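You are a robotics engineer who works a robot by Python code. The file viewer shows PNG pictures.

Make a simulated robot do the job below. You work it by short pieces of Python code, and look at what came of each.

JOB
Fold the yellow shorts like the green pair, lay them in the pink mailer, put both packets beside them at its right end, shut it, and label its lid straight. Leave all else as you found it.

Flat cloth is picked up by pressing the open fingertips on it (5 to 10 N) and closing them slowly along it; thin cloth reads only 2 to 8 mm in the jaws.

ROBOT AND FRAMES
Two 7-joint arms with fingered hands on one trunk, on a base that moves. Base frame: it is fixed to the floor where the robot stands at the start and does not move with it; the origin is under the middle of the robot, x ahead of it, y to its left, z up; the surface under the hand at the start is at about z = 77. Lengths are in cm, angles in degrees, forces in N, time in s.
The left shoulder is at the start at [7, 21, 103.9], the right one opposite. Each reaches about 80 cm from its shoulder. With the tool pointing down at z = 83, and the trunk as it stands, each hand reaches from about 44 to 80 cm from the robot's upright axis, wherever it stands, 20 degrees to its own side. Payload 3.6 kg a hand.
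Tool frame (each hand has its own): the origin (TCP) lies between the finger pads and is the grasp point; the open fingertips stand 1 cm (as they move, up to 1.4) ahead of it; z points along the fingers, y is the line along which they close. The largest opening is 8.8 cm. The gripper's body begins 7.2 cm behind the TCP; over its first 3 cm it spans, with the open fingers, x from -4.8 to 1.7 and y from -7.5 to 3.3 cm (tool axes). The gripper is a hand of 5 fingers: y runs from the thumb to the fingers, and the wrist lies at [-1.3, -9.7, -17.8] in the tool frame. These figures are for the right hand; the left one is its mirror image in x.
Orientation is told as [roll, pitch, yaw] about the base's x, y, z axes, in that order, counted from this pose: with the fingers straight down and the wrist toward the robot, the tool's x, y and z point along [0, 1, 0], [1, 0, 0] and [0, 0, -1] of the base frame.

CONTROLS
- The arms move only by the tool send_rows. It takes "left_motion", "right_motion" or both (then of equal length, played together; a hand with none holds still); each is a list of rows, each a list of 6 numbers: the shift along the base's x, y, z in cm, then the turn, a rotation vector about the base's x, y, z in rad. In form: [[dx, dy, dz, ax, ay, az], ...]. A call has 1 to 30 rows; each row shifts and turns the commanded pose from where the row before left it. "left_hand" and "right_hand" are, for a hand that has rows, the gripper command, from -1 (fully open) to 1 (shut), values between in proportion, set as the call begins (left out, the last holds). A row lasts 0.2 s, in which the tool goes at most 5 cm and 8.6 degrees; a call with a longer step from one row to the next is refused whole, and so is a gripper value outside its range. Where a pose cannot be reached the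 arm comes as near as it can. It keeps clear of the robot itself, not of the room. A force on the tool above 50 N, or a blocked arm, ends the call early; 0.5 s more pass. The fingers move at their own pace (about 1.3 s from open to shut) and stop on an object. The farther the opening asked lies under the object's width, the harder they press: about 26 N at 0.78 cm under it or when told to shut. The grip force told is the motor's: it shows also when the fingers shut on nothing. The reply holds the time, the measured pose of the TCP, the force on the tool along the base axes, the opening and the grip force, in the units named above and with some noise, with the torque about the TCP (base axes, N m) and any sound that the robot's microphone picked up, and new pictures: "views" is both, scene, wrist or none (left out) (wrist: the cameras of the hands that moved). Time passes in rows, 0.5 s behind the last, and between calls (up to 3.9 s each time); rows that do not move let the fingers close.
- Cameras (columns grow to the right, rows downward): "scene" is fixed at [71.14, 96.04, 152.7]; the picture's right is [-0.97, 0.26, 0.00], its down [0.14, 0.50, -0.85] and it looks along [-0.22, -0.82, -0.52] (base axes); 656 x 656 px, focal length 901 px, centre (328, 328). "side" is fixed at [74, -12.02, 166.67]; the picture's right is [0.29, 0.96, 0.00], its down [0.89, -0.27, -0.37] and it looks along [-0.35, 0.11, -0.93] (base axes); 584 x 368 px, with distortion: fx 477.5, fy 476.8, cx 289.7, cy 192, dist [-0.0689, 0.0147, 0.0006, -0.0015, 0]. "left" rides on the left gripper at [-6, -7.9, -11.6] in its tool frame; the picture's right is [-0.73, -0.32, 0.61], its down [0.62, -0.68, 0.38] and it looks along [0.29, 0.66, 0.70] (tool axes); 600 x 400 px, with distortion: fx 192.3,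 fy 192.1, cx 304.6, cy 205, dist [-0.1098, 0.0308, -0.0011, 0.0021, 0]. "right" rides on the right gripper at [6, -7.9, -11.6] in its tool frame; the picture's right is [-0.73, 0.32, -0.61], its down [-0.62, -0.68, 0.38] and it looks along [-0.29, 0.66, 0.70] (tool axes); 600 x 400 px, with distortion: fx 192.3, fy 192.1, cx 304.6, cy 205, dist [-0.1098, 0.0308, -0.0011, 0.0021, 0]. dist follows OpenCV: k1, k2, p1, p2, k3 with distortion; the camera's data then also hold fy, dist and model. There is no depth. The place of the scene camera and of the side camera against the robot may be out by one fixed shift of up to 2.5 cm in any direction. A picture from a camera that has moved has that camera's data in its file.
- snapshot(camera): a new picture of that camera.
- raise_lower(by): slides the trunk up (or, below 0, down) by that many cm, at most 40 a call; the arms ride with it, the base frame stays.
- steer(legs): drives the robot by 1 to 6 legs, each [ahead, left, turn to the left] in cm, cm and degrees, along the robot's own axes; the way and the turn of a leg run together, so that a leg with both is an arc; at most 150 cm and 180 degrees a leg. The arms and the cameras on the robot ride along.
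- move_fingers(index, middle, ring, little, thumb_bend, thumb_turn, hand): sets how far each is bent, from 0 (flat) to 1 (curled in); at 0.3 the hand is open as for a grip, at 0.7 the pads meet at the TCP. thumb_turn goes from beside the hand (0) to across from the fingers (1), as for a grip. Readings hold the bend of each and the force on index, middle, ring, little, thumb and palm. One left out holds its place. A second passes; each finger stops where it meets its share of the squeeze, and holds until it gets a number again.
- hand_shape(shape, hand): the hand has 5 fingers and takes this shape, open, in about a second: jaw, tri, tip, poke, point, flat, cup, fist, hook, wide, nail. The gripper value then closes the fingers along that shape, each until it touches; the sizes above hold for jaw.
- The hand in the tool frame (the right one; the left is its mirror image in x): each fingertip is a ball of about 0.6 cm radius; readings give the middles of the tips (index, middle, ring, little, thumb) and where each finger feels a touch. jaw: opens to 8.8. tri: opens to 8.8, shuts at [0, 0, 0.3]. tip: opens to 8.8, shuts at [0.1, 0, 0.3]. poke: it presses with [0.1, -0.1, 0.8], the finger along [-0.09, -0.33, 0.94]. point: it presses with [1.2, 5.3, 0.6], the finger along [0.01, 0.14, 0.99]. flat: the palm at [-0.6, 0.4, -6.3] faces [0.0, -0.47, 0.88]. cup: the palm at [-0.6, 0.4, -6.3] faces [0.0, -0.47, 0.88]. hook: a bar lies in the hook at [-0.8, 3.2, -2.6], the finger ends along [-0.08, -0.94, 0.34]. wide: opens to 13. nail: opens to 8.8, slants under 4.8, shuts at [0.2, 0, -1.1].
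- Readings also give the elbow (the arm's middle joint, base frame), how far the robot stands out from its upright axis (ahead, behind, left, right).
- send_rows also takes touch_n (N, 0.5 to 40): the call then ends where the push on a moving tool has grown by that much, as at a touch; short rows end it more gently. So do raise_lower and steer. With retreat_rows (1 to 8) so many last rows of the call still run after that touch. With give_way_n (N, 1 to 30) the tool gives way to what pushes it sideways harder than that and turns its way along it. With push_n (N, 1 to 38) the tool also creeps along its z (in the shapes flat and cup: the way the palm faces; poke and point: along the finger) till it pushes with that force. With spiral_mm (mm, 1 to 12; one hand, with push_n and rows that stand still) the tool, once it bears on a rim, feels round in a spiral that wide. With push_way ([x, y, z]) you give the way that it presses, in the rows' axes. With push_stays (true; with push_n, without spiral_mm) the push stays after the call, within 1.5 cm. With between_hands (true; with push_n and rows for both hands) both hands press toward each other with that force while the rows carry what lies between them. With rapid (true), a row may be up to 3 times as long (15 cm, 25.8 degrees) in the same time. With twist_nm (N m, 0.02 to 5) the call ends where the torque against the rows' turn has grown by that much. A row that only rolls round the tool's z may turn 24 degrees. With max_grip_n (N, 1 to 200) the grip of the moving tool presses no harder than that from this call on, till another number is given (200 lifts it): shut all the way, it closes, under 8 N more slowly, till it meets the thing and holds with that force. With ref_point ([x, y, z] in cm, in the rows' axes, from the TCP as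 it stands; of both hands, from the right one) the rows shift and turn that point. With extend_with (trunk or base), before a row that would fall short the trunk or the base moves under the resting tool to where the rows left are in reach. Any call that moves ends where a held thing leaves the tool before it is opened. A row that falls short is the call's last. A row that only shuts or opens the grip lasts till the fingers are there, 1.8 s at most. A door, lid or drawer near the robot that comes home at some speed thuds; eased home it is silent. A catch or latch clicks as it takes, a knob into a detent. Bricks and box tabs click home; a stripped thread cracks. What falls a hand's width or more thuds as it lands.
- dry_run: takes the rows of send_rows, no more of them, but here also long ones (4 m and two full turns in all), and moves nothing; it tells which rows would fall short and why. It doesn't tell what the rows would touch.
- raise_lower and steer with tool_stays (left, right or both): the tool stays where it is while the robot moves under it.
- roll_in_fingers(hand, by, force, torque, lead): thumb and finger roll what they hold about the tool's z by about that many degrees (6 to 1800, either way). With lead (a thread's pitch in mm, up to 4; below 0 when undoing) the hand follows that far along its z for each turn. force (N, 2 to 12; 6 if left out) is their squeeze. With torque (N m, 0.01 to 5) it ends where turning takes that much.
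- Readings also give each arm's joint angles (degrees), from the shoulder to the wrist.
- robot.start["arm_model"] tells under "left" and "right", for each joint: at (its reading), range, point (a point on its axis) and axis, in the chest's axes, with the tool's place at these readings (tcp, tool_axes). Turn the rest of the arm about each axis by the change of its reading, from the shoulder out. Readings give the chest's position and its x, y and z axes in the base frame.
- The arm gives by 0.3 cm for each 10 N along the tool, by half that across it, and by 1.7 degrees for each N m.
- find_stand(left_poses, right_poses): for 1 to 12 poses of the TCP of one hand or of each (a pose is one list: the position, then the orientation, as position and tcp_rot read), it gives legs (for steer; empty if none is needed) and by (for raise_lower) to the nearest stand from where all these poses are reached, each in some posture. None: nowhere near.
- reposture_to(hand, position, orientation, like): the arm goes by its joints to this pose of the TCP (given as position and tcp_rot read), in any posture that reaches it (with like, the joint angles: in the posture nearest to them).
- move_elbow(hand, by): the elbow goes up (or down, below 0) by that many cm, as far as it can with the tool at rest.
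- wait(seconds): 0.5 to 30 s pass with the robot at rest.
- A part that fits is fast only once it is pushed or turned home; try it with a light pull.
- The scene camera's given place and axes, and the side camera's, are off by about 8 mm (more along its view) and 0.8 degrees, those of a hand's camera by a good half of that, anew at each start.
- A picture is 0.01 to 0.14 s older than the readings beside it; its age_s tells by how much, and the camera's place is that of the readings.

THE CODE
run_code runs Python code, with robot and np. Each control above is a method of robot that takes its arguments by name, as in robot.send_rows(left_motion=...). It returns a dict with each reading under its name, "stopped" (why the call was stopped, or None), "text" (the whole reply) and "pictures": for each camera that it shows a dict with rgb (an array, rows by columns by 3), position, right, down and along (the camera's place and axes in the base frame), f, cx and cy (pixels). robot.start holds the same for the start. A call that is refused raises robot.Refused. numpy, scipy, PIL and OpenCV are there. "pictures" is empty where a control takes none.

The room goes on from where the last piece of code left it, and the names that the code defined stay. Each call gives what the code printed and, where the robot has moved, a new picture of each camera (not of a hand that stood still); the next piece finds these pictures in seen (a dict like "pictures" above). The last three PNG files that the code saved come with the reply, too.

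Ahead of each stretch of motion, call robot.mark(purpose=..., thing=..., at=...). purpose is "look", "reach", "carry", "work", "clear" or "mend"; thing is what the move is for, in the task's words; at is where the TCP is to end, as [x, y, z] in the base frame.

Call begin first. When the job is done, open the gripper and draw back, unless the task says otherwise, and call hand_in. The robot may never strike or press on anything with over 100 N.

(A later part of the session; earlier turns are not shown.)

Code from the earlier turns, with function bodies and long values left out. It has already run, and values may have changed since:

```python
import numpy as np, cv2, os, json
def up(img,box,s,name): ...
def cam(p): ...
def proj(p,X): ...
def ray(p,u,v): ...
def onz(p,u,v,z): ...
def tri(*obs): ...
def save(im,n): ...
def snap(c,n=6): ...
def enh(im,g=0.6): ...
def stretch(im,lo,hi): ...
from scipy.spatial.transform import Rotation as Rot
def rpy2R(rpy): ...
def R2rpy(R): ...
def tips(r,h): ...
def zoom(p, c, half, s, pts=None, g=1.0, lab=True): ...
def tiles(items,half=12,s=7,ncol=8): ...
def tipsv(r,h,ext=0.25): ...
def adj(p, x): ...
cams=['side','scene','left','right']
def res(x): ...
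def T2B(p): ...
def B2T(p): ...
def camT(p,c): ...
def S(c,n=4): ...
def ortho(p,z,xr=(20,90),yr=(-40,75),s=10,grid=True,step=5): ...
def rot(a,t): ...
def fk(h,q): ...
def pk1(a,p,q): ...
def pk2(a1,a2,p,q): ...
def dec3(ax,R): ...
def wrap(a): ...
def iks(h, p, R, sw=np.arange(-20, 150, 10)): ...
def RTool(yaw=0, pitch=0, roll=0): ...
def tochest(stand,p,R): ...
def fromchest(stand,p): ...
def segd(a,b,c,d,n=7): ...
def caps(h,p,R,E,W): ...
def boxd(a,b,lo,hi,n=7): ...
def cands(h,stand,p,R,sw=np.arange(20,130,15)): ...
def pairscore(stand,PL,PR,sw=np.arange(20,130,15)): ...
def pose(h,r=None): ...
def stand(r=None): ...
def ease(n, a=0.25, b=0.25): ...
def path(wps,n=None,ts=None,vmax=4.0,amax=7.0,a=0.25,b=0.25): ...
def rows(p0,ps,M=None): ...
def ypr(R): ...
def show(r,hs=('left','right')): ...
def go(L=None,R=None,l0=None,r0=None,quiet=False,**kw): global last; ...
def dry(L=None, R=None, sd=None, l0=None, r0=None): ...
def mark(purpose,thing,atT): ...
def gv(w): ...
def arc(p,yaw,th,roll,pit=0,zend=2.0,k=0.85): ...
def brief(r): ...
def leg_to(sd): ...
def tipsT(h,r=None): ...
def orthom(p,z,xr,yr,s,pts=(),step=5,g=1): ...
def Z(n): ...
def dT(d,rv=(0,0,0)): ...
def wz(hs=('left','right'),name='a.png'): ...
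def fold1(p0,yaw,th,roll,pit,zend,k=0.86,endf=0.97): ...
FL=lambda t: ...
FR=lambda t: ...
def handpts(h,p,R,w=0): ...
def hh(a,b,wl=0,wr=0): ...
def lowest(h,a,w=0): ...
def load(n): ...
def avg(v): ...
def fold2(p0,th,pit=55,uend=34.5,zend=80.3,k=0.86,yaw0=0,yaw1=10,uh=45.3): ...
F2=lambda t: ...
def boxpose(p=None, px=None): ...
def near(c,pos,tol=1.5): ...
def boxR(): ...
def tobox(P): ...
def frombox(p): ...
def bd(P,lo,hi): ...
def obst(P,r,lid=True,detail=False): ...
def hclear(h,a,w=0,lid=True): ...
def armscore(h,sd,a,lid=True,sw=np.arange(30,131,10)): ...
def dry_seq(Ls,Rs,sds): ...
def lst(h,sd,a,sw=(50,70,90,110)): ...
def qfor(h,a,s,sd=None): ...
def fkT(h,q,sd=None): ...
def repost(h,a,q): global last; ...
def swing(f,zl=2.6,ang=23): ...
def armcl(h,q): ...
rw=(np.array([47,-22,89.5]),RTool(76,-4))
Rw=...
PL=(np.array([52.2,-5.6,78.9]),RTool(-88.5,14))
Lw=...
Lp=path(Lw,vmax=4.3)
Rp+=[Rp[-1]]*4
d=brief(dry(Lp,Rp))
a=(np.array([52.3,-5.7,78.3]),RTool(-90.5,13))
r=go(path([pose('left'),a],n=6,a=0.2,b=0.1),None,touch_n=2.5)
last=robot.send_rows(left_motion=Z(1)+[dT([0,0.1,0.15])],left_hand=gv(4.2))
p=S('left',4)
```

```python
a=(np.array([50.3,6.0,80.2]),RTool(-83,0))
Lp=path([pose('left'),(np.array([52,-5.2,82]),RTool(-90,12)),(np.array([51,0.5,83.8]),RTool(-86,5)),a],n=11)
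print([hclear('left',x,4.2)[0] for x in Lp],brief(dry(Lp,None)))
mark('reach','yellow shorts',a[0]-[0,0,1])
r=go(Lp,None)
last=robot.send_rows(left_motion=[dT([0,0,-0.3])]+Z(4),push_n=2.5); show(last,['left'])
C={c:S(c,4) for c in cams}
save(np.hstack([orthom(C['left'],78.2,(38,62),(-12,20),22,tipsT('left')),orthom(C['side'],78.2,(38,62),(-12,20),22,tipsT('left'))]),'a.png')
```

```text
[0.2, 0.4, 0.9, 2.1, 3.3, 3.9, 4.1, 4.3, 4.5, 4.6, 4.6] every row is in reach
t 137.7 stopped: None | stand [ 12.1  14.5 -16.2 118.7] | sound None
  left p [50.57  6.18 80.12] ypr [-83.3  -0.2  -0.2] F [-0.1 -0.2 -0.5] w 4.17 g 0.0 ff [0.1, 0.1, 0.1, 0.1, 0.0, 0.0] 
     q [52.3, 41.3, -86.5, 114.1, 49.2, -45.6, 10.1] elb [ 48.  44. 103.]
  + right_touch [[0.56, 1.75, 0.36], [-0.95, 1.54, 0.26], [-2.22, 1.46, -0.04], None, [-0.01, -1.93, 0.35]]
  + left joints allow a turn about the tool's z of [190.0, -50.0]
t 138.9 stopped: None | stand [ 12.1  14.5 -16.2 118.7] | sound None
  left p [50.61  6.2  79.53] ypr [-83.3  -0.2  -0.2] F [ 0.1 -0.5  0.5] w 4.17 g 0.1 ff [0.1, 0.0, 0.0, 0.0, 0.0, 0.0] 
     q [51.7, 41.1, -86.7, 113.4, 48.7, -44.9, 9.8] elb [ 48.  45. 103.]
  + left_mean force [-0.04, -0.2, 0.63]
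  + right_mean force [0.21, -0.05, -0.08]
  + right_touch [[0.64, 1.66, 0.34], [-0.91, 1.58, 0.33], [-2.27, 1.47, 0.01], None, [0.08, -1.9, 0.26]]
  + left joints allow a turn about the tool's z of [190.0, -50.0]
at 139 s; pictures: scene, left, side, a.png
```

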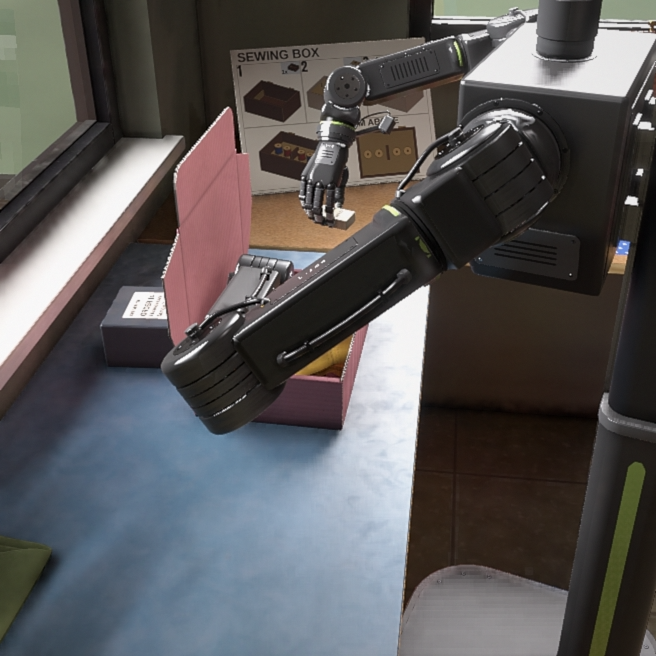

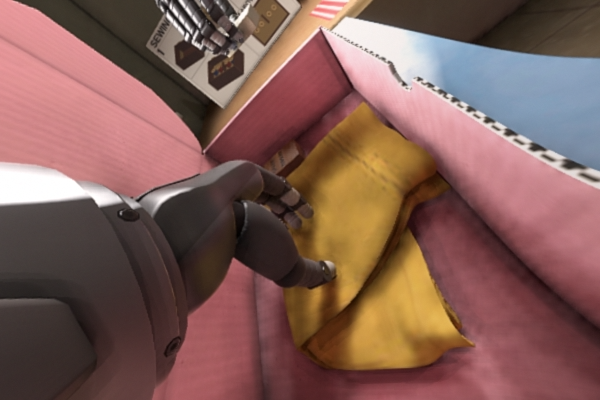

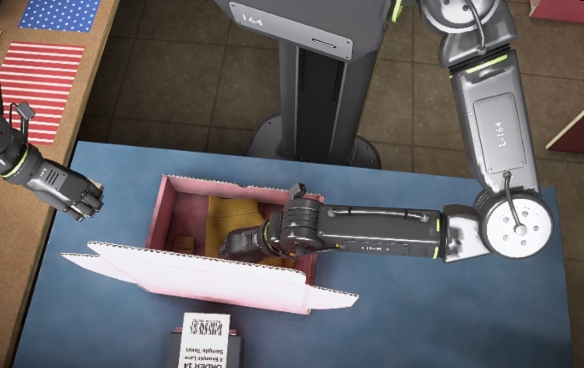

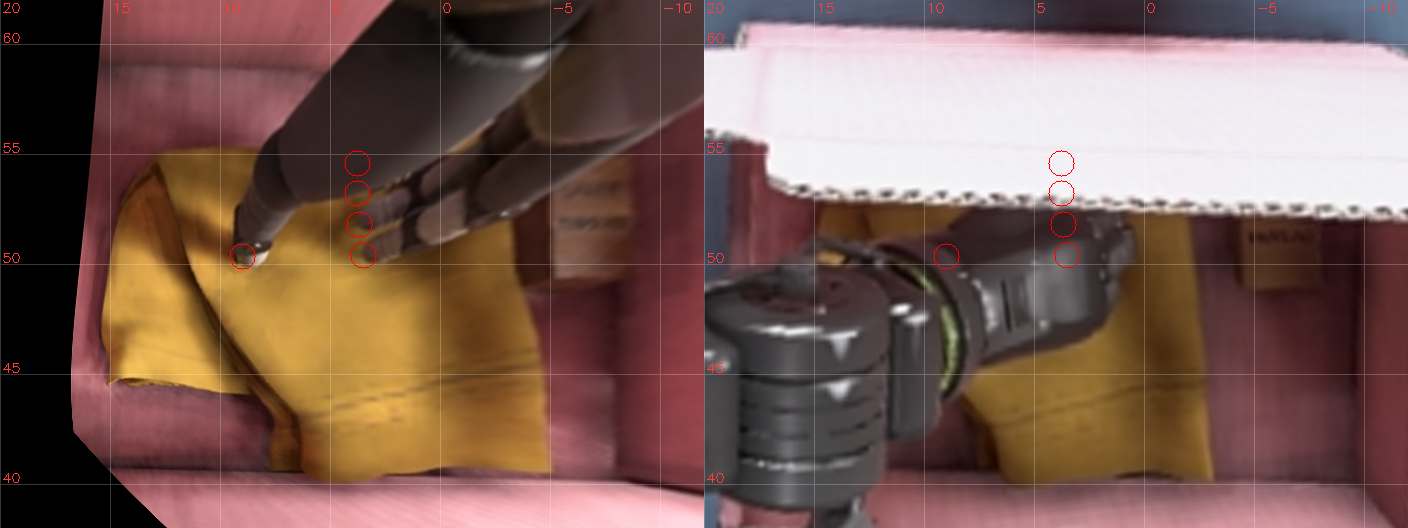

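```python
mark('work','yellow shorts',[52.8,6.8,79.1])
last=robot.send_rows(left_motion=[dT([0,0,-0.25]),dT([0,0,-0.1])]+Z(1)+[dT([0.4,0.12,0])]*3,push_n=3); show(last,['left'])
C={c:S(c,4) for c in cams}
save(np.hstack([orthom(C['left'],78.2,(38,62),(-12,20),22,tipsT('left')),orthom(C['side'],78.2,(38,62),(-12,20),22,tipsT('left'))]),'a.png')
```

```text
t 140.7 stopped: None | stand [ 11.9  14.5 -16.2 118.8] | sound None
  left p [51.75  6.57 79.26] ypr [-83.3  -0.2  -0.2] F [-1.4 -0.   2.5] w 4.16 g 0.1 ff [0.1, 0.0, 0.0, 0.0, 0.0, 0.0] 
     q [52.4, 41.4, -86.8, 111.2, 51.3, -43.4, 7.0] elb [ 48.  45. 104.]
  + right_touch [[0.6, 1.64, 0.43], [-0.86, 1.51, 0.36], [-2.23, 1.46, -0.01], None, [-0.04, -1.86, 0.28]]
  + left joints allow a turn about the tool's z of [180.0, -50.0]
at 141 s; pictures: scene, left, side, a.png
```

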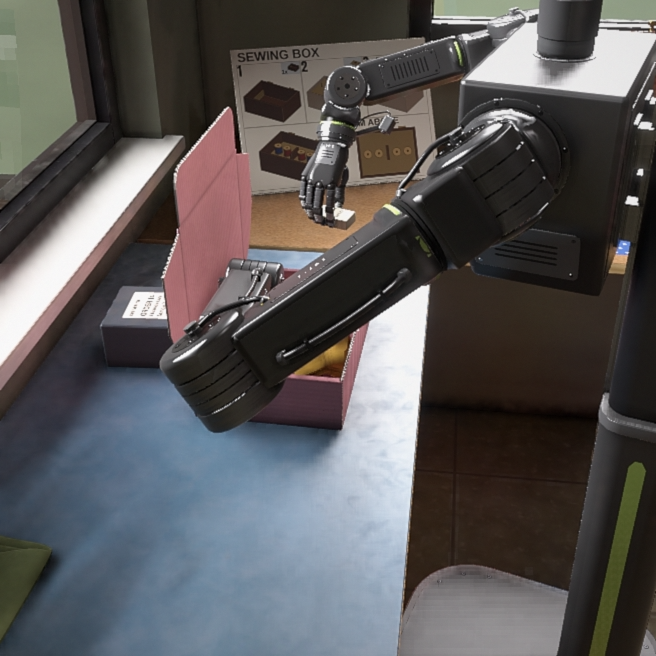

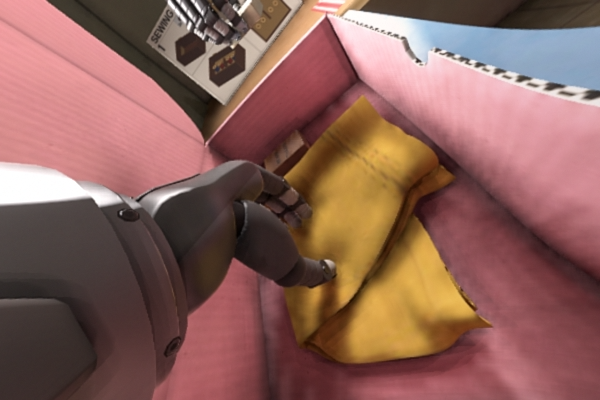

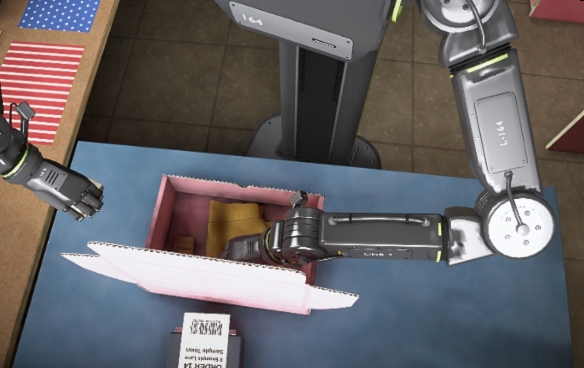

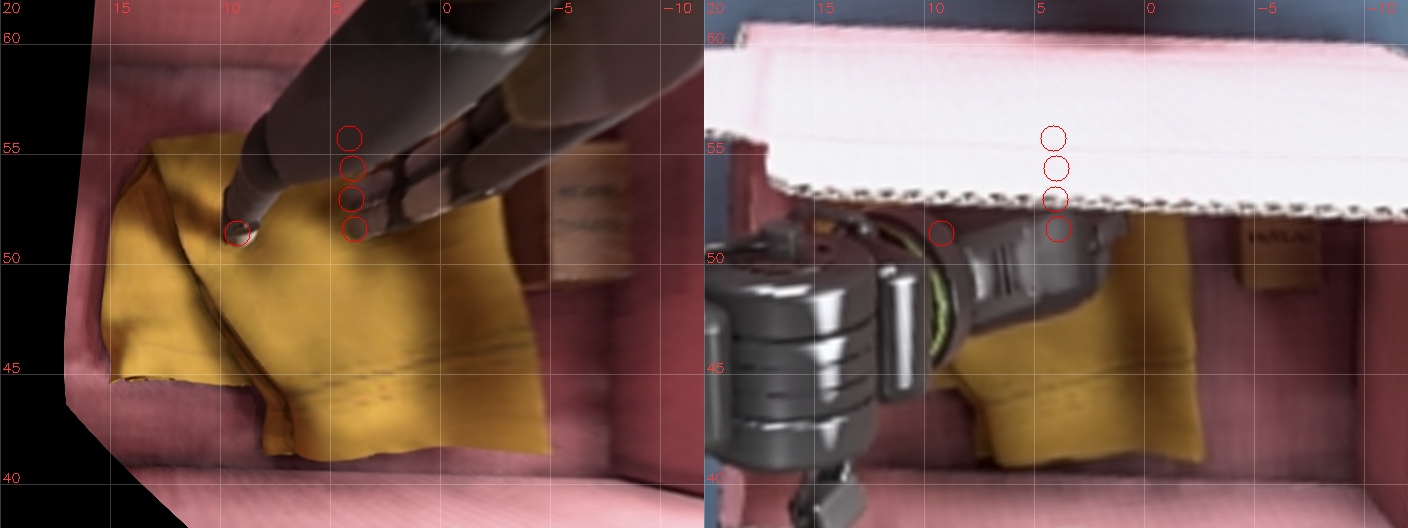

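```python
hk0=(np.array([44.0,4.3,84.0]),RTool(-91,0)); hk1=(np.array([35.3,4.0,84.0]),RTool(-90,0))
Lw=[pose('left'),(np.array([51.3,6.4,82.0]),RTool(-84,0)),(np.array([48,5.2,84.0]),RTool(-88,0)),hk0,hk1]
Lp=path(Lw,vmax=1.6,b=0.3)
out=[(np.array([36.8,4.5,87.5]),RTool(-88,0)),(np.array([42,24,92]),RTool(-70,15))]
print(len(Lp),brief(dry(Lp+out,None)),min(hh(a,pose('right'),4.2,3.2) for a in Lp))
for u in (38.8,):
    PR=(np.array([u,-5.7,78.8]),RTool(90,-12))
    Rw=[pose('right'),(np.array([41,-12,89.5]),RTool(85,-9)),(PR[0]+[0,0,6],PR[1]),PR]
    print(brief(dry([out[-1]]*4,Rw[1:]+[PR])))
```

```text
17 left hand would fall short: row 19 (row 19: joint 4 at its end (1 is at the shoulder); short by 17.9 cm and 21.0 degrees; the last pose is in reach with the trunk moved by 10.0 cm; with extend_with the robot looks for a place from which the rows are in reach) 16.9
left hand would fall short: row 1, 2, 3, 4 (row 1: joint 4 at its end (1 is at the shoulder); short by 7.8 cm and 7.0 degrees; the last pose is in reach with the trunk moved by 10.0 cm; with extend_with the robot looks for a place from which the rows are in reach)
at 141 s; pictures: scene, side
```

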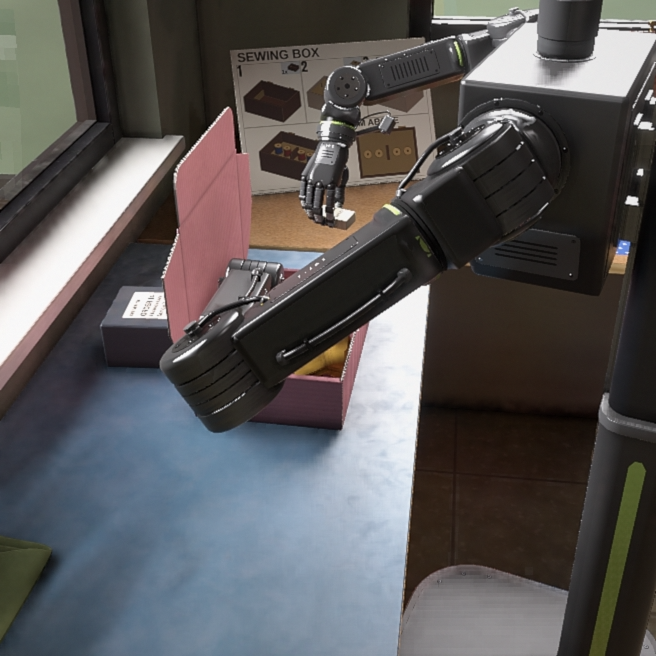

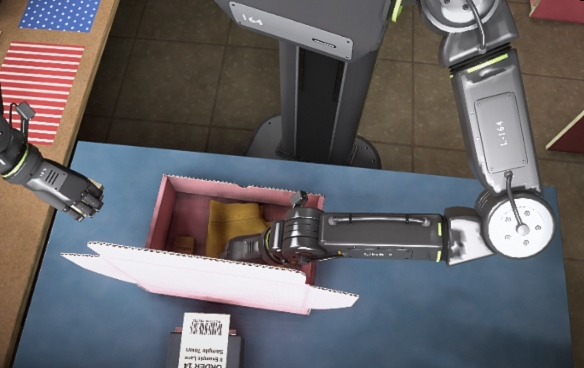

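```python
ps=S('side',3); pc=S('scene',3)
save(enh(ps['rgb']) if False else ps['rgb'],'side.png'); save(pc['rgb'],'scene.png')
print(stand()); print(pose('left')[0],pose('right')[0])
import inspect
```

```text
(np.float64(11.94211429299811), np.float64(14.543177308035897), np.float64(-16.15800612351206), np.float64(118.75))
[51.75389938  6.56619365 79.26      ] [ 46.9378294  -22.09692673  89.56      ]
at 141 s; pictures: side.png, scene.png
```

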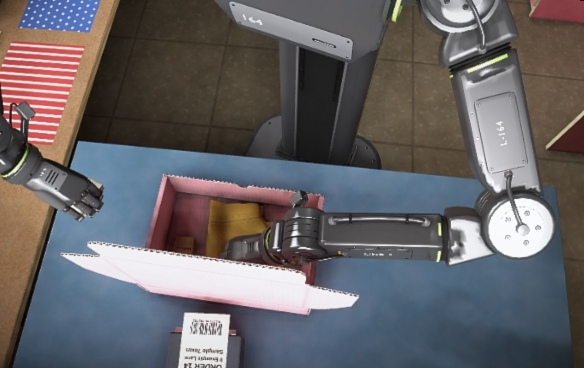

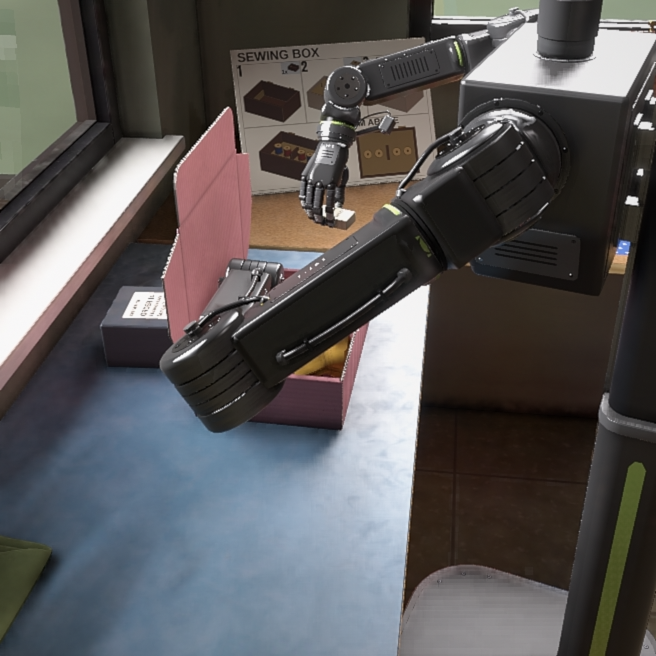

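```python
HG=np.array([20.4,0,84.7])
def lidax(lam):
    l=np.radians(lam); return np.array([-np.cos(l),0,np.sin(l)]),np.array([-np.sin(l),0,-np.cos(l)])
def Rhs(h,be,ga=0,ro=0):
    s=1 if h=='left' else -1; b=np.radians(be)
    z=np.array([np.sin(b),-s*np.cos(b),0]); y=np.array([np.cos(b),s*np.sin(b),0]); g=np.radians(ga)
    z=z*np.cos(g)+np.array([0,0,-1.])*np.sin(g)
    return Rot.from_euler('y',-ro,degrees=True).as_matrix()@np.c_[np.cross(y,z),y,z]
def flap(h,th,be,lam=90,a=14.8,d=5.3,ga=0,ro=0,back=0):
    s=1 if h=='left' else -1; ea,en=lidax(lam); t=np.radians(th)
    p=HG+a*ea+np.array([0,s*(13.6+d*np.cos(t)),0])+d*np.sin(t)*en
    R=Rhs(h,be,ga,ro); p=p-R@np.array([0,0,0.3+back])
    return frombox(p),boxR()@R
keys=[dict(th=0,be=15,back=4),dict(th=0,be=15),dict(th=40,be=50),dict(th=120,be=72),dict(th=97,be=65,lam=65),dict(th=95,be=65,lam=42)]
res=[]
for u in (-12,-8,-4,0,4,8):
    for z in (104,110,116,122):
        sd=(u,4.2+ (40-u)*0.029,-1.66,z)
        sc=[armscore('left',sd,flap('left',**k),lid=False,sw=np.arange(10,131,15)) for k in keys]
        print(u,z,[(a,b) for a,b,c in sc])
```

```text
-12 104 [(32.4, 40), (32.8, 40), (23.5, 55), (5.8, 40), (3.6, 55), (3.5, 55)]
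-12 110 [(27.5, 10), (27.9, 10), (28.7, 40), (17.8, 25), (15.9, 40), (10.4, 40)]
-12 116 [(19.4, 115), (19.8, 115), (36.0, 25), (22.4, 25), (25.4, 25), (21.7, 25)]
-12 122 [(8.5, 130), (8.9, 10), (31.5, 25), (26.3, 25), (34.6, 25), (31.7, 25)]
-8 104 [(39.8, 55), (39.5, 55), (23.7, 55), (0.3, 40), (-4.0, 40), (-11.1, 40)]
-8 110 [(42.0, 40), (45.9, 100), (23.5, 40), (13.1, 25), (11.7, 40), (9.4, 40)]
-8 116 [(37.3, 40), (38.1, 25), (30.3, 25), (21.5, 10), (23.0, 25), (21.2, 25)]
-8 122 [(25.7, 10), (26.4, 115), (34.5, 25), (22.3, 25), (31.4, 25), (30.6, 25)]
-4 104 [(38.0, 100), (45.9, 70), (22.2, 55), (-8.2, 25), (-6.7, 40), (-11.9, 40)]
-4 110 [(46.9, 100), (47.9, 55), (19.4, 40), (8.3, 25), (7.6, 40), (9.0, 40)]
-4 116 [(51.3, 100), (50.6, 100), (26.3, 25), (18.8, 10), (22.2, 25), (22.5, 25)]
-4 122 [(42.4, 40), (43.6, 100), (35.7, 25), (18.5, 10), (28.0, 25), (26.5, 25)]
0 104 [(42.6, 70), (41.5, 70), (14.2, 55), (-20.4, 10), (-22.7, 25), (-23.7, 25)]
0 110 [(46.0, 100), (44.9, 100), (17.6, 55), (4.6, 25), (3.3, 40), (4.2, 40)]
0 116 [(51.6, 100), (50.5, 100), (24.0, 40), (14.6, 10), (17.4, 25), (15.7, 25)]
0 122 [(51.2, 100), (54.8, 85), (32.3, 25), (14.9, 10), (22.4, 25), (22.1, 25)]
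4 104 [(33.3, 70), (31.9, 100), (5.7, 55), (-24.2, 10), (-99, None), (-99, None)]
4 110 [(36.7, 55), (35.3, 100), (9.8, 40), (0.4, 25), (0.6, 25), (5.5, 25)]
4 116 [(42.3, 100), (41.0, 55), (16.3, 25), (10.0, 10), (11.6, 25), (8.7, 25)]
4 122 [(50.3, 100), (48.9, 100), (24.9, 25), (10.2, 10), (15.0, 25), (15.8, 25)]
8 104 [(24.7, 115), (23.1, 70), (-99, None), (-27.2, 10), (-99, None), (-99, None)]
8 110 [(28.2, 100), (26.6, 55), (2.1, 100), (-7.2, 10), (-99, None), (-99, None)]
8 116 [(34.0, 100), (32.4, 40), (9.2, 85), (5.5, 10), (6.7, 25), (-99, None)]
8 122 [(42.0, 40), (40.4, 40), (18.3, 70), (5.3, 10), (7.9, 25), (9.8, 10)]
at 141 s; pictures: none, as the robot has not moved
```

```python
pR,RR=pose('right')
pts=[pR+RR@np.array([x,0,0.3]) for x in (-3,0,3)]
save(zoom(pc,pR,8,40,pts=pts) if False else zoom(pc,pR,40,8,pts=pts),'a.png')
pr=S('right',2); save(pr['rgb'],'r.png')
save(zoom(ps,np.array([48,0,78.]),90,4),'b.png')
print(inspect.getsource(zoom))
```

```text
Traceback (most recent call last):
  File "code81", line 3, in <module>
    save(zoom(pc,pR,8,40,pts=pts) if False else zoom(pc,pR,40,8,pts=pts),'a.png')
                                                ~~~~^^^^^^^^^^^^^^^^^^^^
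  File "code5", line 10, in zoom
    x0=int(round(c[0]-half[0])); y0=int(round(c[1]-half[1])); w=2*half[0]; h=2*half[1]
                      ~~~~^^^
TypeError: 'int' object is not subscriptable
at 141 s; pictures: none, as the robot has not moved
```

```python
save(zoom(pc,pR,(40,30),10,pts=pts),'a.png')
pr=S('right',2); save(pr['rgb'],'r.png')
save(zoom(ps,np.array([48,0,78.]),(100,70),5),'b.png')
```

```text
at 141 s; pictures: a.png, r.png, b.png
```

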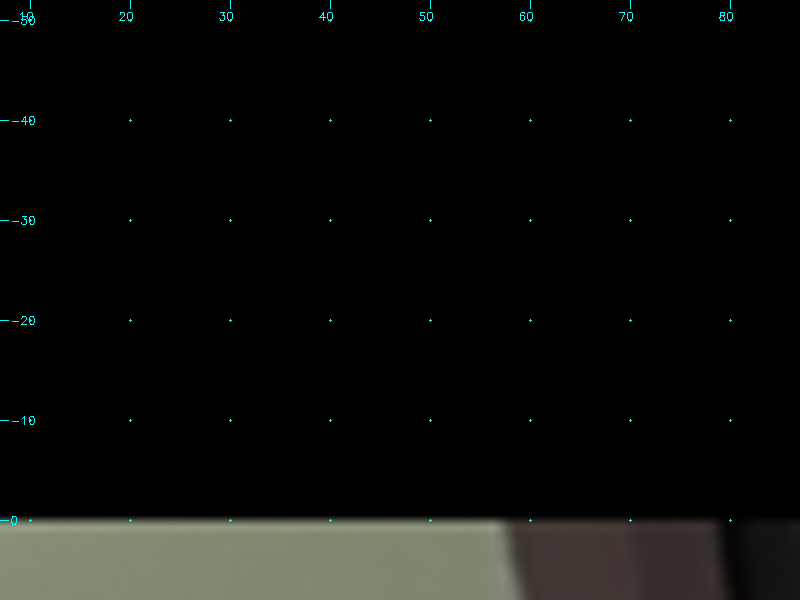

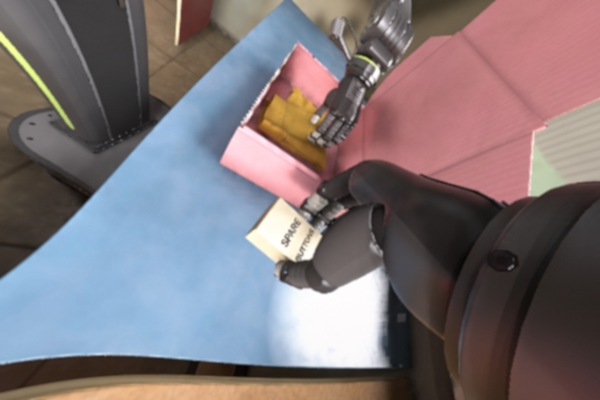

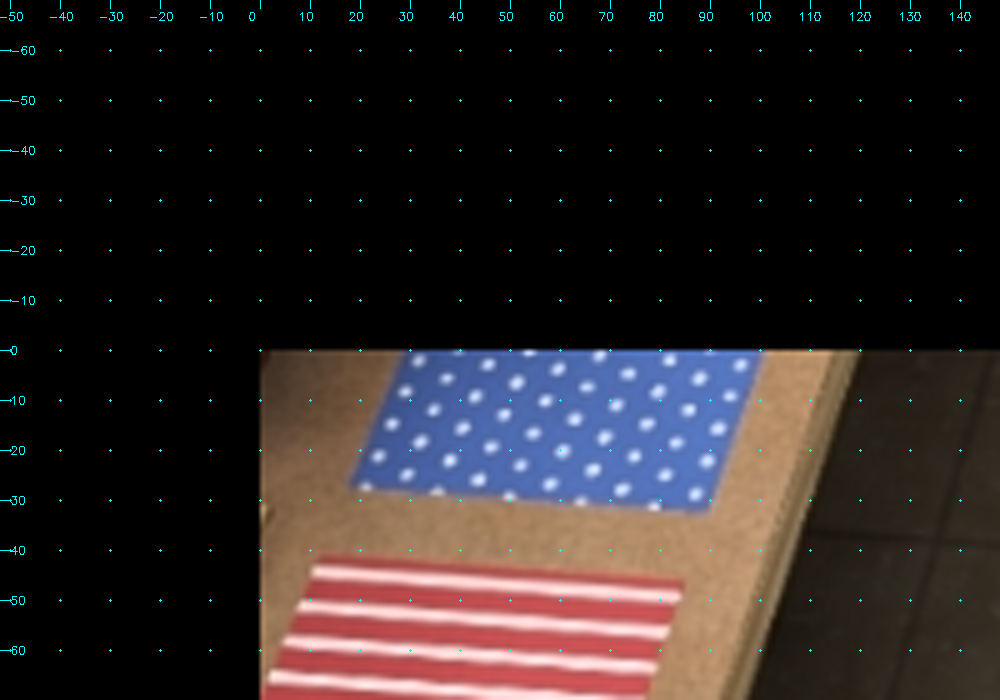

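```python
save(zoom(pr,(290,230),(60,45),8),'a.png')
save(zoom(pc,proj(pc,[pR])[0],(40,30),10,pts=pts),'b.png')
for z in (0.5,0.8,1.1):
    print(z,[np.round(RR.T@(onz(pr,*q,pR[2]+z)-pR),2) for q in ((280,197),(247,235))])
from scipy.spatial.transform import Slerp
pL,RL=pose('left')
PL=flap('left',0,15,back=7)
sl=Slerp([0,1],Rot.from_matrix([RL,PL[1]]))
wl=[(pL,RL),(pL+[0,0,3.5],RL),(np.array([50.5,9.5,88.5]),sl(0.05).as_matrix()),(np.array([49.5,19,94]),sl(0.3).as_matrix()),(np.array([51.5,28,98]),sl(0.7).as_matrix()),(np.array([57,30.5,99.5]),PL[1])]
L=path(wl,n=24,ts=[0,1.2,2.8,6,10,13.5])
RP=RTool(88.3,-14)
wr=[(pR,RR),(pR+[-0.2,1.0,0],RR),(np.array([45.6,-10,89.3]),RTool(85,-10)),(np.array([45.1,-5.6,85.5]),RP),(np.array([45.1,-5.5,80.6]),RP)]
Rr=path(wr,n=24,ts=[0,2.2,6.5,9.5,12.5])
print([hh(a,b,4.2,3) for a,b in zip(L,Rr)])
print([hclear('left',a,4.2) for a in L]); print([hclear('right',a,3) for a in Rr][-10:])
print(brief(dry(L,Rr)))
r_=np.array(rows(pose('left'),L)); print(np.linalg.norm(r_[:,:3],axis=1).max(),np.degrees(np.linalg.norm(r_[:,3:],axis=1).max()))
```

```text
0.5 [array([ 3.07,  1.38, -0.61]), array([ 3.53, -2.46, -0.36])]
0.8 [array([ 3.14,  1.14, -0.89]), array([ 3.59, -2.6 , -0.65])]
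1.1 [array([ 3.2 ,  0.89, -1.18]), array([ 3.64, -2.74, -0.94])]
[21.3, 21.0, 20.6, 19.9, 19.6, 20.4, 21.2, 22.0, 22.6, 23.2, 23.4, 23.6, 24.5, 25.5, 26.5, 27.5, 28.7, 29.7, 30.5, 31.1, 31.6, 31.9, 32.1, 32.2]
[(3.2, 'back'), (3.2, 'back'), (3.2, 'lid'), (3.2, 'lid'), (3.4, 'lid'), (4.0, 'lid'), (4.2, 'lid'), (4.2, 'lid'), (4.2, 'lid'), (4.1, 'lid'), (4.0, 'flaps'), (3.8, 'flaps'), (3.7, 'flaps'), (4.4, 'flaps'), (5.3, 'flaps'), (5.9, 'flaps'), (6.3, 'flaps'), (6.3, 'flaps'), (6.1, 'flaps'), (6.0, 'flaps'), (5.9, 'flaps'), (5.9, 'flaps'), (5.9, 'flaps'), (5.9, 'flaps')]
[(2.4, 'rw'), (1.9, 'rw'), (1.6, 'rw'), (1.4, 'rw'), (0.9, 'rw'), (0.6, 'rw'), (0.6, 'rw'), (0.6, 'rw'), (0.6, 'rw'), (0.5, 'rw')]
every row is in reach
3.230876135245299 9.442172163451456
at 141 s; pictures: scene, side, a.png, b.png
```

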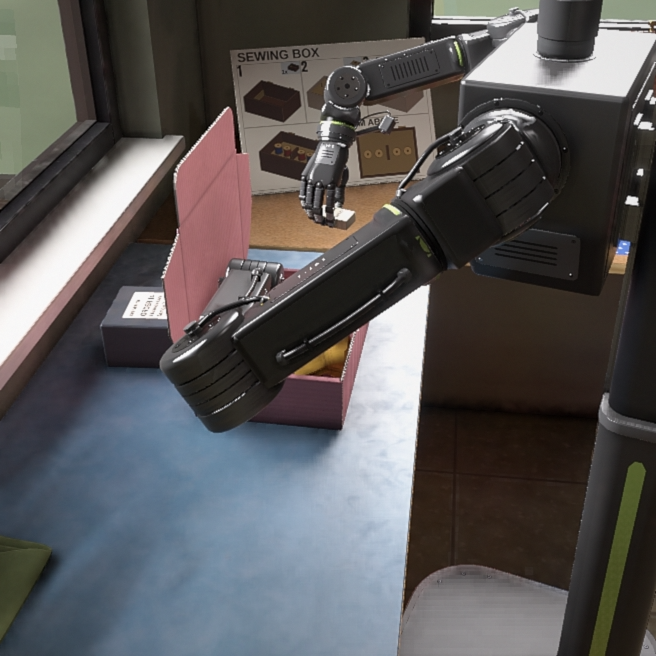

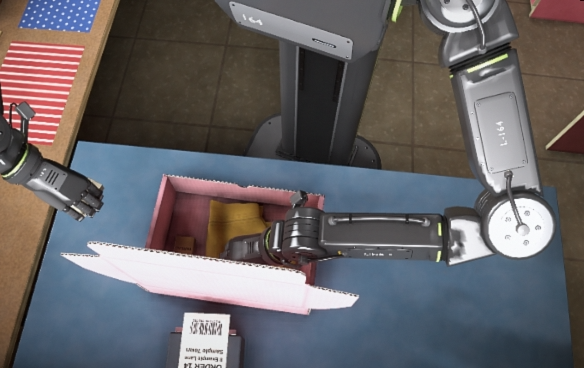

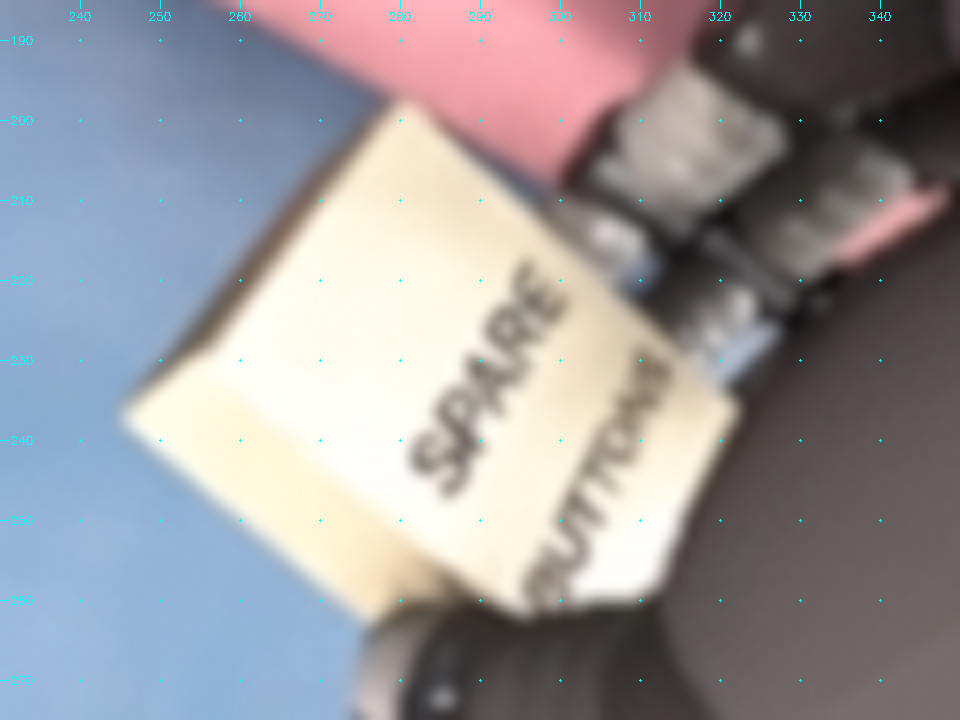

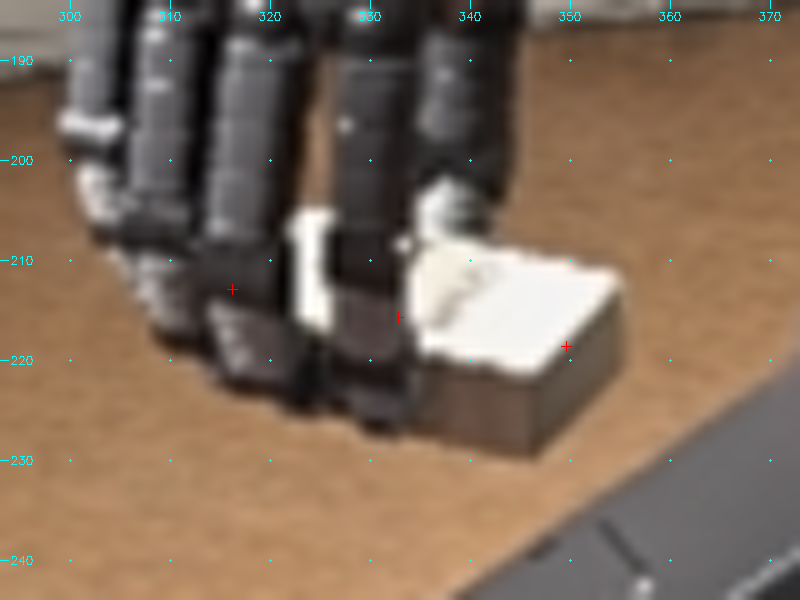

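```python
wr=[(pR,RR),(pR+[-0.2,1.0,0],RR),(np.array([45.4,-10,89.3]),RTool(85,-10)),(np.array([44.8,-5.6,85.5]),RP),(np.array([44.8,-5.5,80.4]),RP)]
L=path(wl,n=28,ts=[0,1.3,2.9,6,10,13.5]); Rr=path(wr,n=28,ts=[0,2.2,6.5,9.5,12.5])
r_=np.array(rows(pose('left'),L)); print(np.degrees(np.linalg.norm(r_[:,3:],axis=1).max()))
d=brief(dry(L,Rr)); print(d)
if 'every row' in d:
    mark('carry','cream packet',[44.8,-5.5,78.8])
    go(L,Rr)
```

```text
8.097778173937034
every row is in reach
t 148.5 stopped: None | stand [ 11.8  14.7 -16.2 118.6] | sound None
  left p [56.83 30.48 99.27] ypr [ 13.3  -0.  -89.7] F [0.2 0.7 0.6] w 4.23 g 0.0 ff [0.0, 0.0, 0.0, 0.1, 0.0, 0.0] 
     q [-40.7, 31.7, 25.8, 130.0, 114.6, -21.1, 16.4] elb [15. 53. 98.]
  right p [44.84 -5.41 80.56] ypr [ 88.4 -14.    0. ] F [ 0.  -0.3 -0.3] w 2.88 g 8.3 ff [4.8, 2.6, 1.0, 0.0, 8.3, 0.1] 
     q [68.7, 44.3, -99.9, 112.3, 80.2, -54.6, -38.2] elb [ 29. -32. 109.]
  + right_touch [[0.49, 1.73, 0.38], [-0.87, 1.59, 0.31], [-2.15, 1.52, -0.05], None, [-0.03, -1.83, 0.25]]
  + left joints allow a turn about the tool's z of [100.0, -20.0]
  + right joints allow a turn about the tool's z of [80.0, -170.0]
at 148 s; pictures: scene, right, left, side
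```

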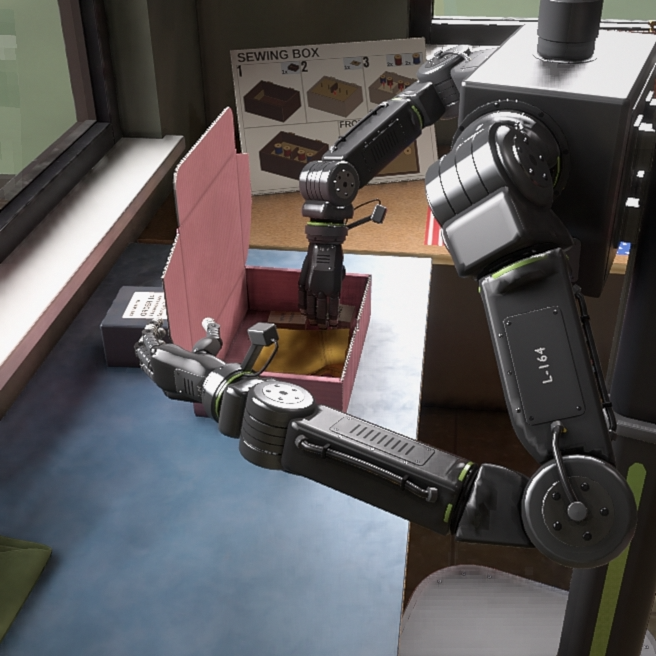

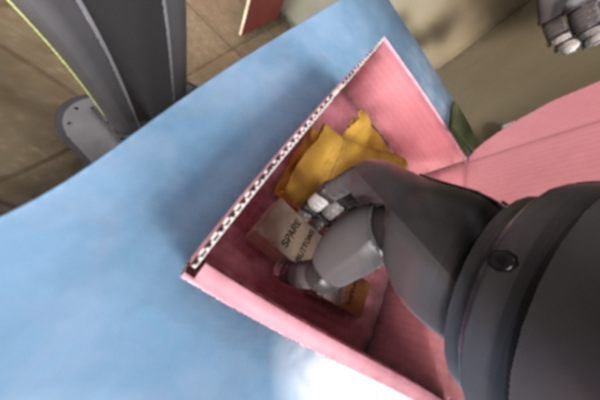

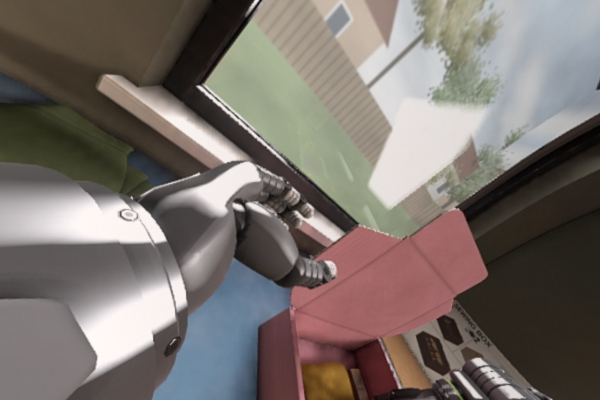

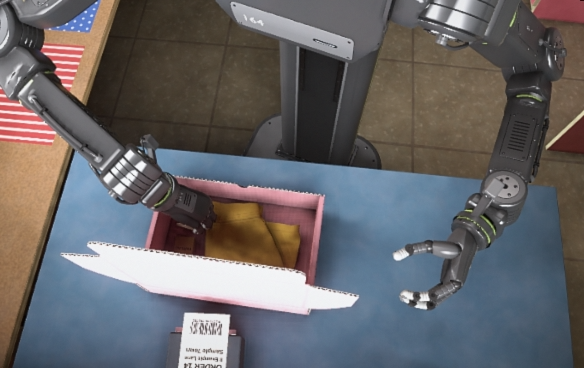

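```python
mark('carry','cream packet',[44.8,-5.5,78.7])
p0,R_=pose('right')
go(None,[(np.array([44.8,-5.55,z]),RP) for z in (80.0,79.5,79.15,78.85,78.6,78.4)],touch_n=2.5)
pr=S('right',2); save(zoom(pr,(300,250),(110,80),4,g=1.6),'a.png')
```

```text
t 150.2 stopped: stopped in row 6 (right hand): the force on the tool changed by as much as was asked; the commanded pose now lies on the row's line, as far along as the tool got | stand [ 11.9  14.7 -16.2 118.6] | sound None
  right p [44.81 -5.51 78.79] ypr [ 88.4 -14.    0.1] F [-0.7  0.   0.7] w 2.87 g 7.9 ff [5.1, 2.5, 0.7, 0.1, 8.0, 0.0] 
     q [66.9, 43.7, -100.4, 110.3, 79.2, -53.2, -39.3] elb [ 28. -32. 108.]
  + right_touch [[0.54, 1.61, 0.3], [-0.87, 1.46, 0.29], [-2.23, 1.43, -0.02], None, [-0.02, -1.97, 0.31]]
  + right joints allow a turn about the tool's z of [80.0, -150.0]
  + stopped in row 6 (right hand) the force on the tool changed by as much as was asked; the commanded pose now lies on the row's line, as far along as the tool got
at 150 s; pictures: scene, right, side, a.png
```

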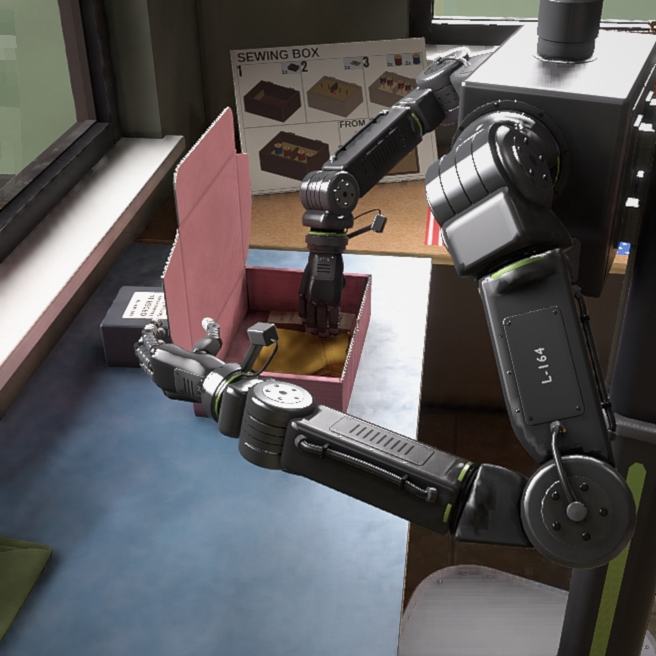

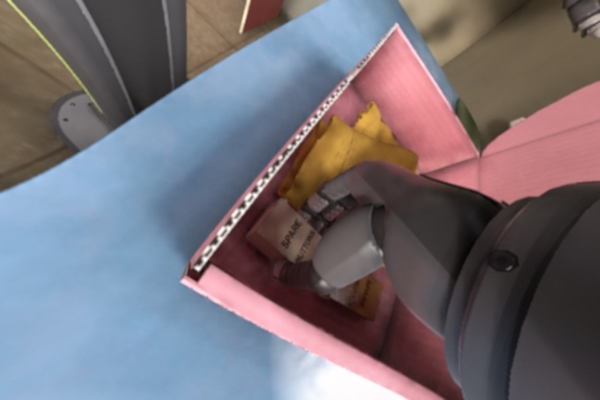

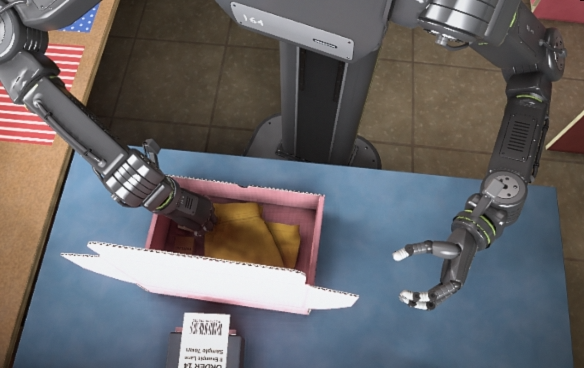

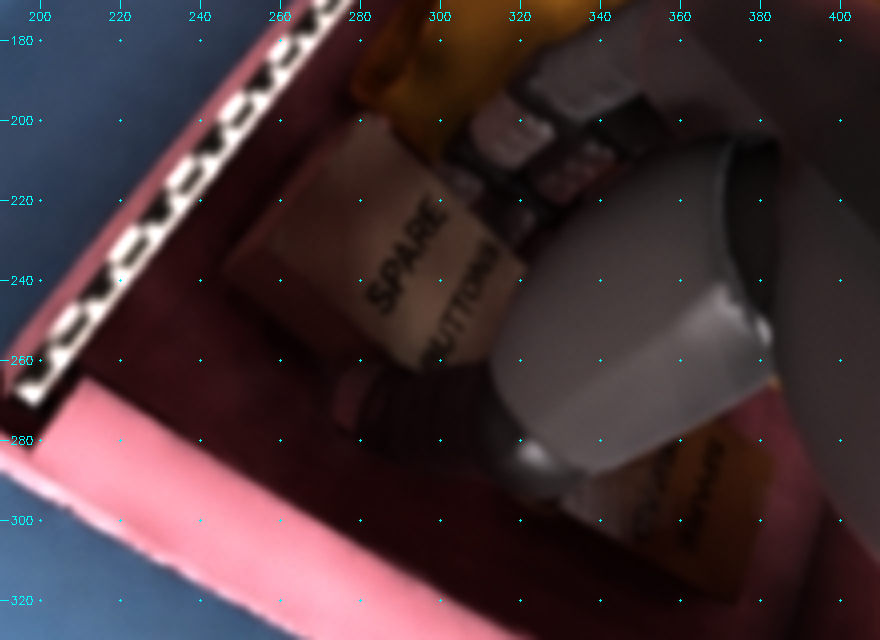

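```python
PR=flap('right',0,15,back=7); print(PR[0])
pR,RR=pose('right')
sl=Slerp([0,1],Rot.from_matrix([RR,PR[1]]))
wr=[(pR,RR),(pR+[0,0.1,4],RR),(np.array([44.9,-6.0,87.5]),sl(0.03).as_matrix()),(np.array([46,-12,93]),sl(0.28).as_matrix()),(np.array([49.5,-20,97.5]),sl(0.7).as_matrix()),(np.array([55.5,-23,99.5]),PR[1])]
Rr=path(wr,n=28,ts=[0,1.5,2.8,6,10.5,14])
print([hclear('right',a,4.2) for a in Rr])
r_=np.array(rows(pose('right'),Rr)); print(np.degrees(np.linalg.norm(r_[:,3:],axis=1).max()))
d=brief(dry(None,Rr)); print(d)
if 'every row' in d and np.degrees(np.linalg.norm(r_[:,3:],axis=1).max())<8.6:
    mark('clear','cream packet',pR)
    last=robot.send_rows(right_motion=Z(2),right_hand=gv(4.2)); show(last,['right'])
    mark('reach','right side flap of the lid',wr[-1][0])
    go(None,Rr)
```

```text
[ 57.68108581 -22.31659081  99.5       ]
[(0.0, 'rw'), (0.1, 'rw'), (0.1, 'rw'), (0.2, 'rw'), (0.2, 'rw'), (0.9, 'rw'), (1.9, 'rw'), (3.2, 'rw'), (4.2, 'rw'), (5.2, 'rw'), (5.8, 'rw'), (6.4, 'rw'), (6.2, 'flaps'), (5.7, 'flaps'), (5.2, 'flaps'), (4.9, 'flaps'), (5.3, 'flaps'), (5.9, 'flaps'), (6.1, 'flaps'), (6.3, 'flaps'), (6.2, 'flaps'), (5.9, 'flaps'), (5.7, 'flaps'), (5.6, 'flaps'), (5.6, 'flaps'), (5.7, 'flaps'), (5.8, 'flaps'), (5.8, 'flaps')]
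8.707750572666825
every row is in reach
at 150 s; pictures: scene, side
```

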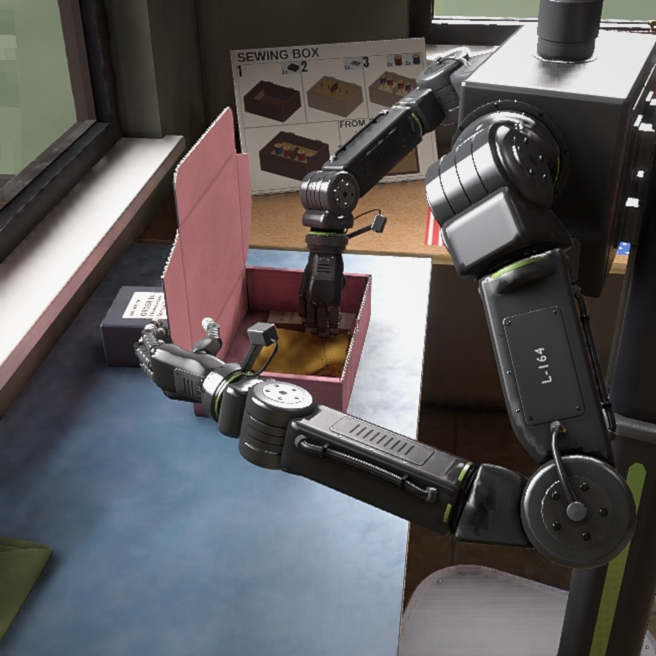

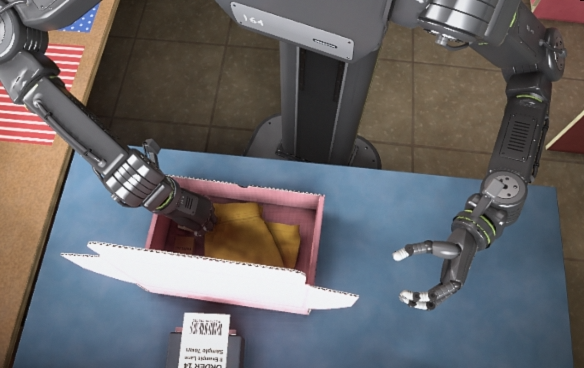

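```python
wr[1]=(pR+[0,0.3,4],RR)
Rr=path(wr,n=30,ts=[0,1.5,2.8,6,10.5,14])
r_=np.array(rows(pose('right'),Rr)); print(np.degrees(np.linalg.norm(r_[:,3:],axis=1).max()))
d=brief(dry(None,Rr)); print(d)
if 'every row' in d and np.degrees(np.linalg.norm(r_[:,3:],axis=1).max())<8.6:
    mark('clear','cream packet',pR)
    last=robot.send_rows(right_motion=Z(2),right_hand=gv(4.0)); show(last,['right'])
    mark('reach','right side flap of the lid',wr[-1][0])
    go(None,Rr)
```

```text
8.144496599194209
every row is in reach
t 151.4 stopped: None | stand [ 11.8  14.7 -16.2 118.6] | sound None
  right p [44.72 -5.57 78.93] ypr [ 88.4 -14.    0. ] F [ 0.1 -2.   1.7] w 4.05 g 0.0 ff [1.6, 0.3, 0.0, 0.1, 0.1, 0.1] 
     q [66.9, 43.8, -100.3, 110.4, 79.2, -53.3, -39.3] elb [ 28. -32. 109.]
  + left_mean force [-0.1, -0.14, -0.13]
  + right_mean force [-0.26, -0.46, 1.26]
  + right_touch [[0.91, 2.76, 0.96], None, None, None, None]
  + right joints allow a turn about the tool's z of [80.0, -150.0]
t 157.9 stopped: None | stand [ 11.8  14.6 -16.2 118.6] | sound None
  right p [ 55.57 -22.97  99.31] ypr [-16.5  -0.4  89.9] F [ 0.5  0.2 -0.6] w 4.04 g 0.1 ff [0.1, 0.0, 0.1, 0.1, 0.0, 0.1] 
     q [18.2, 60.3, -30.4, 91.0, 161.6, -37.9, -12.8] elb [ 12. -34. 104.]
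  + right joints allow a turn about the tool's z of [100.0, -60.0]
at 158 s; pictures: scene, right, side
```

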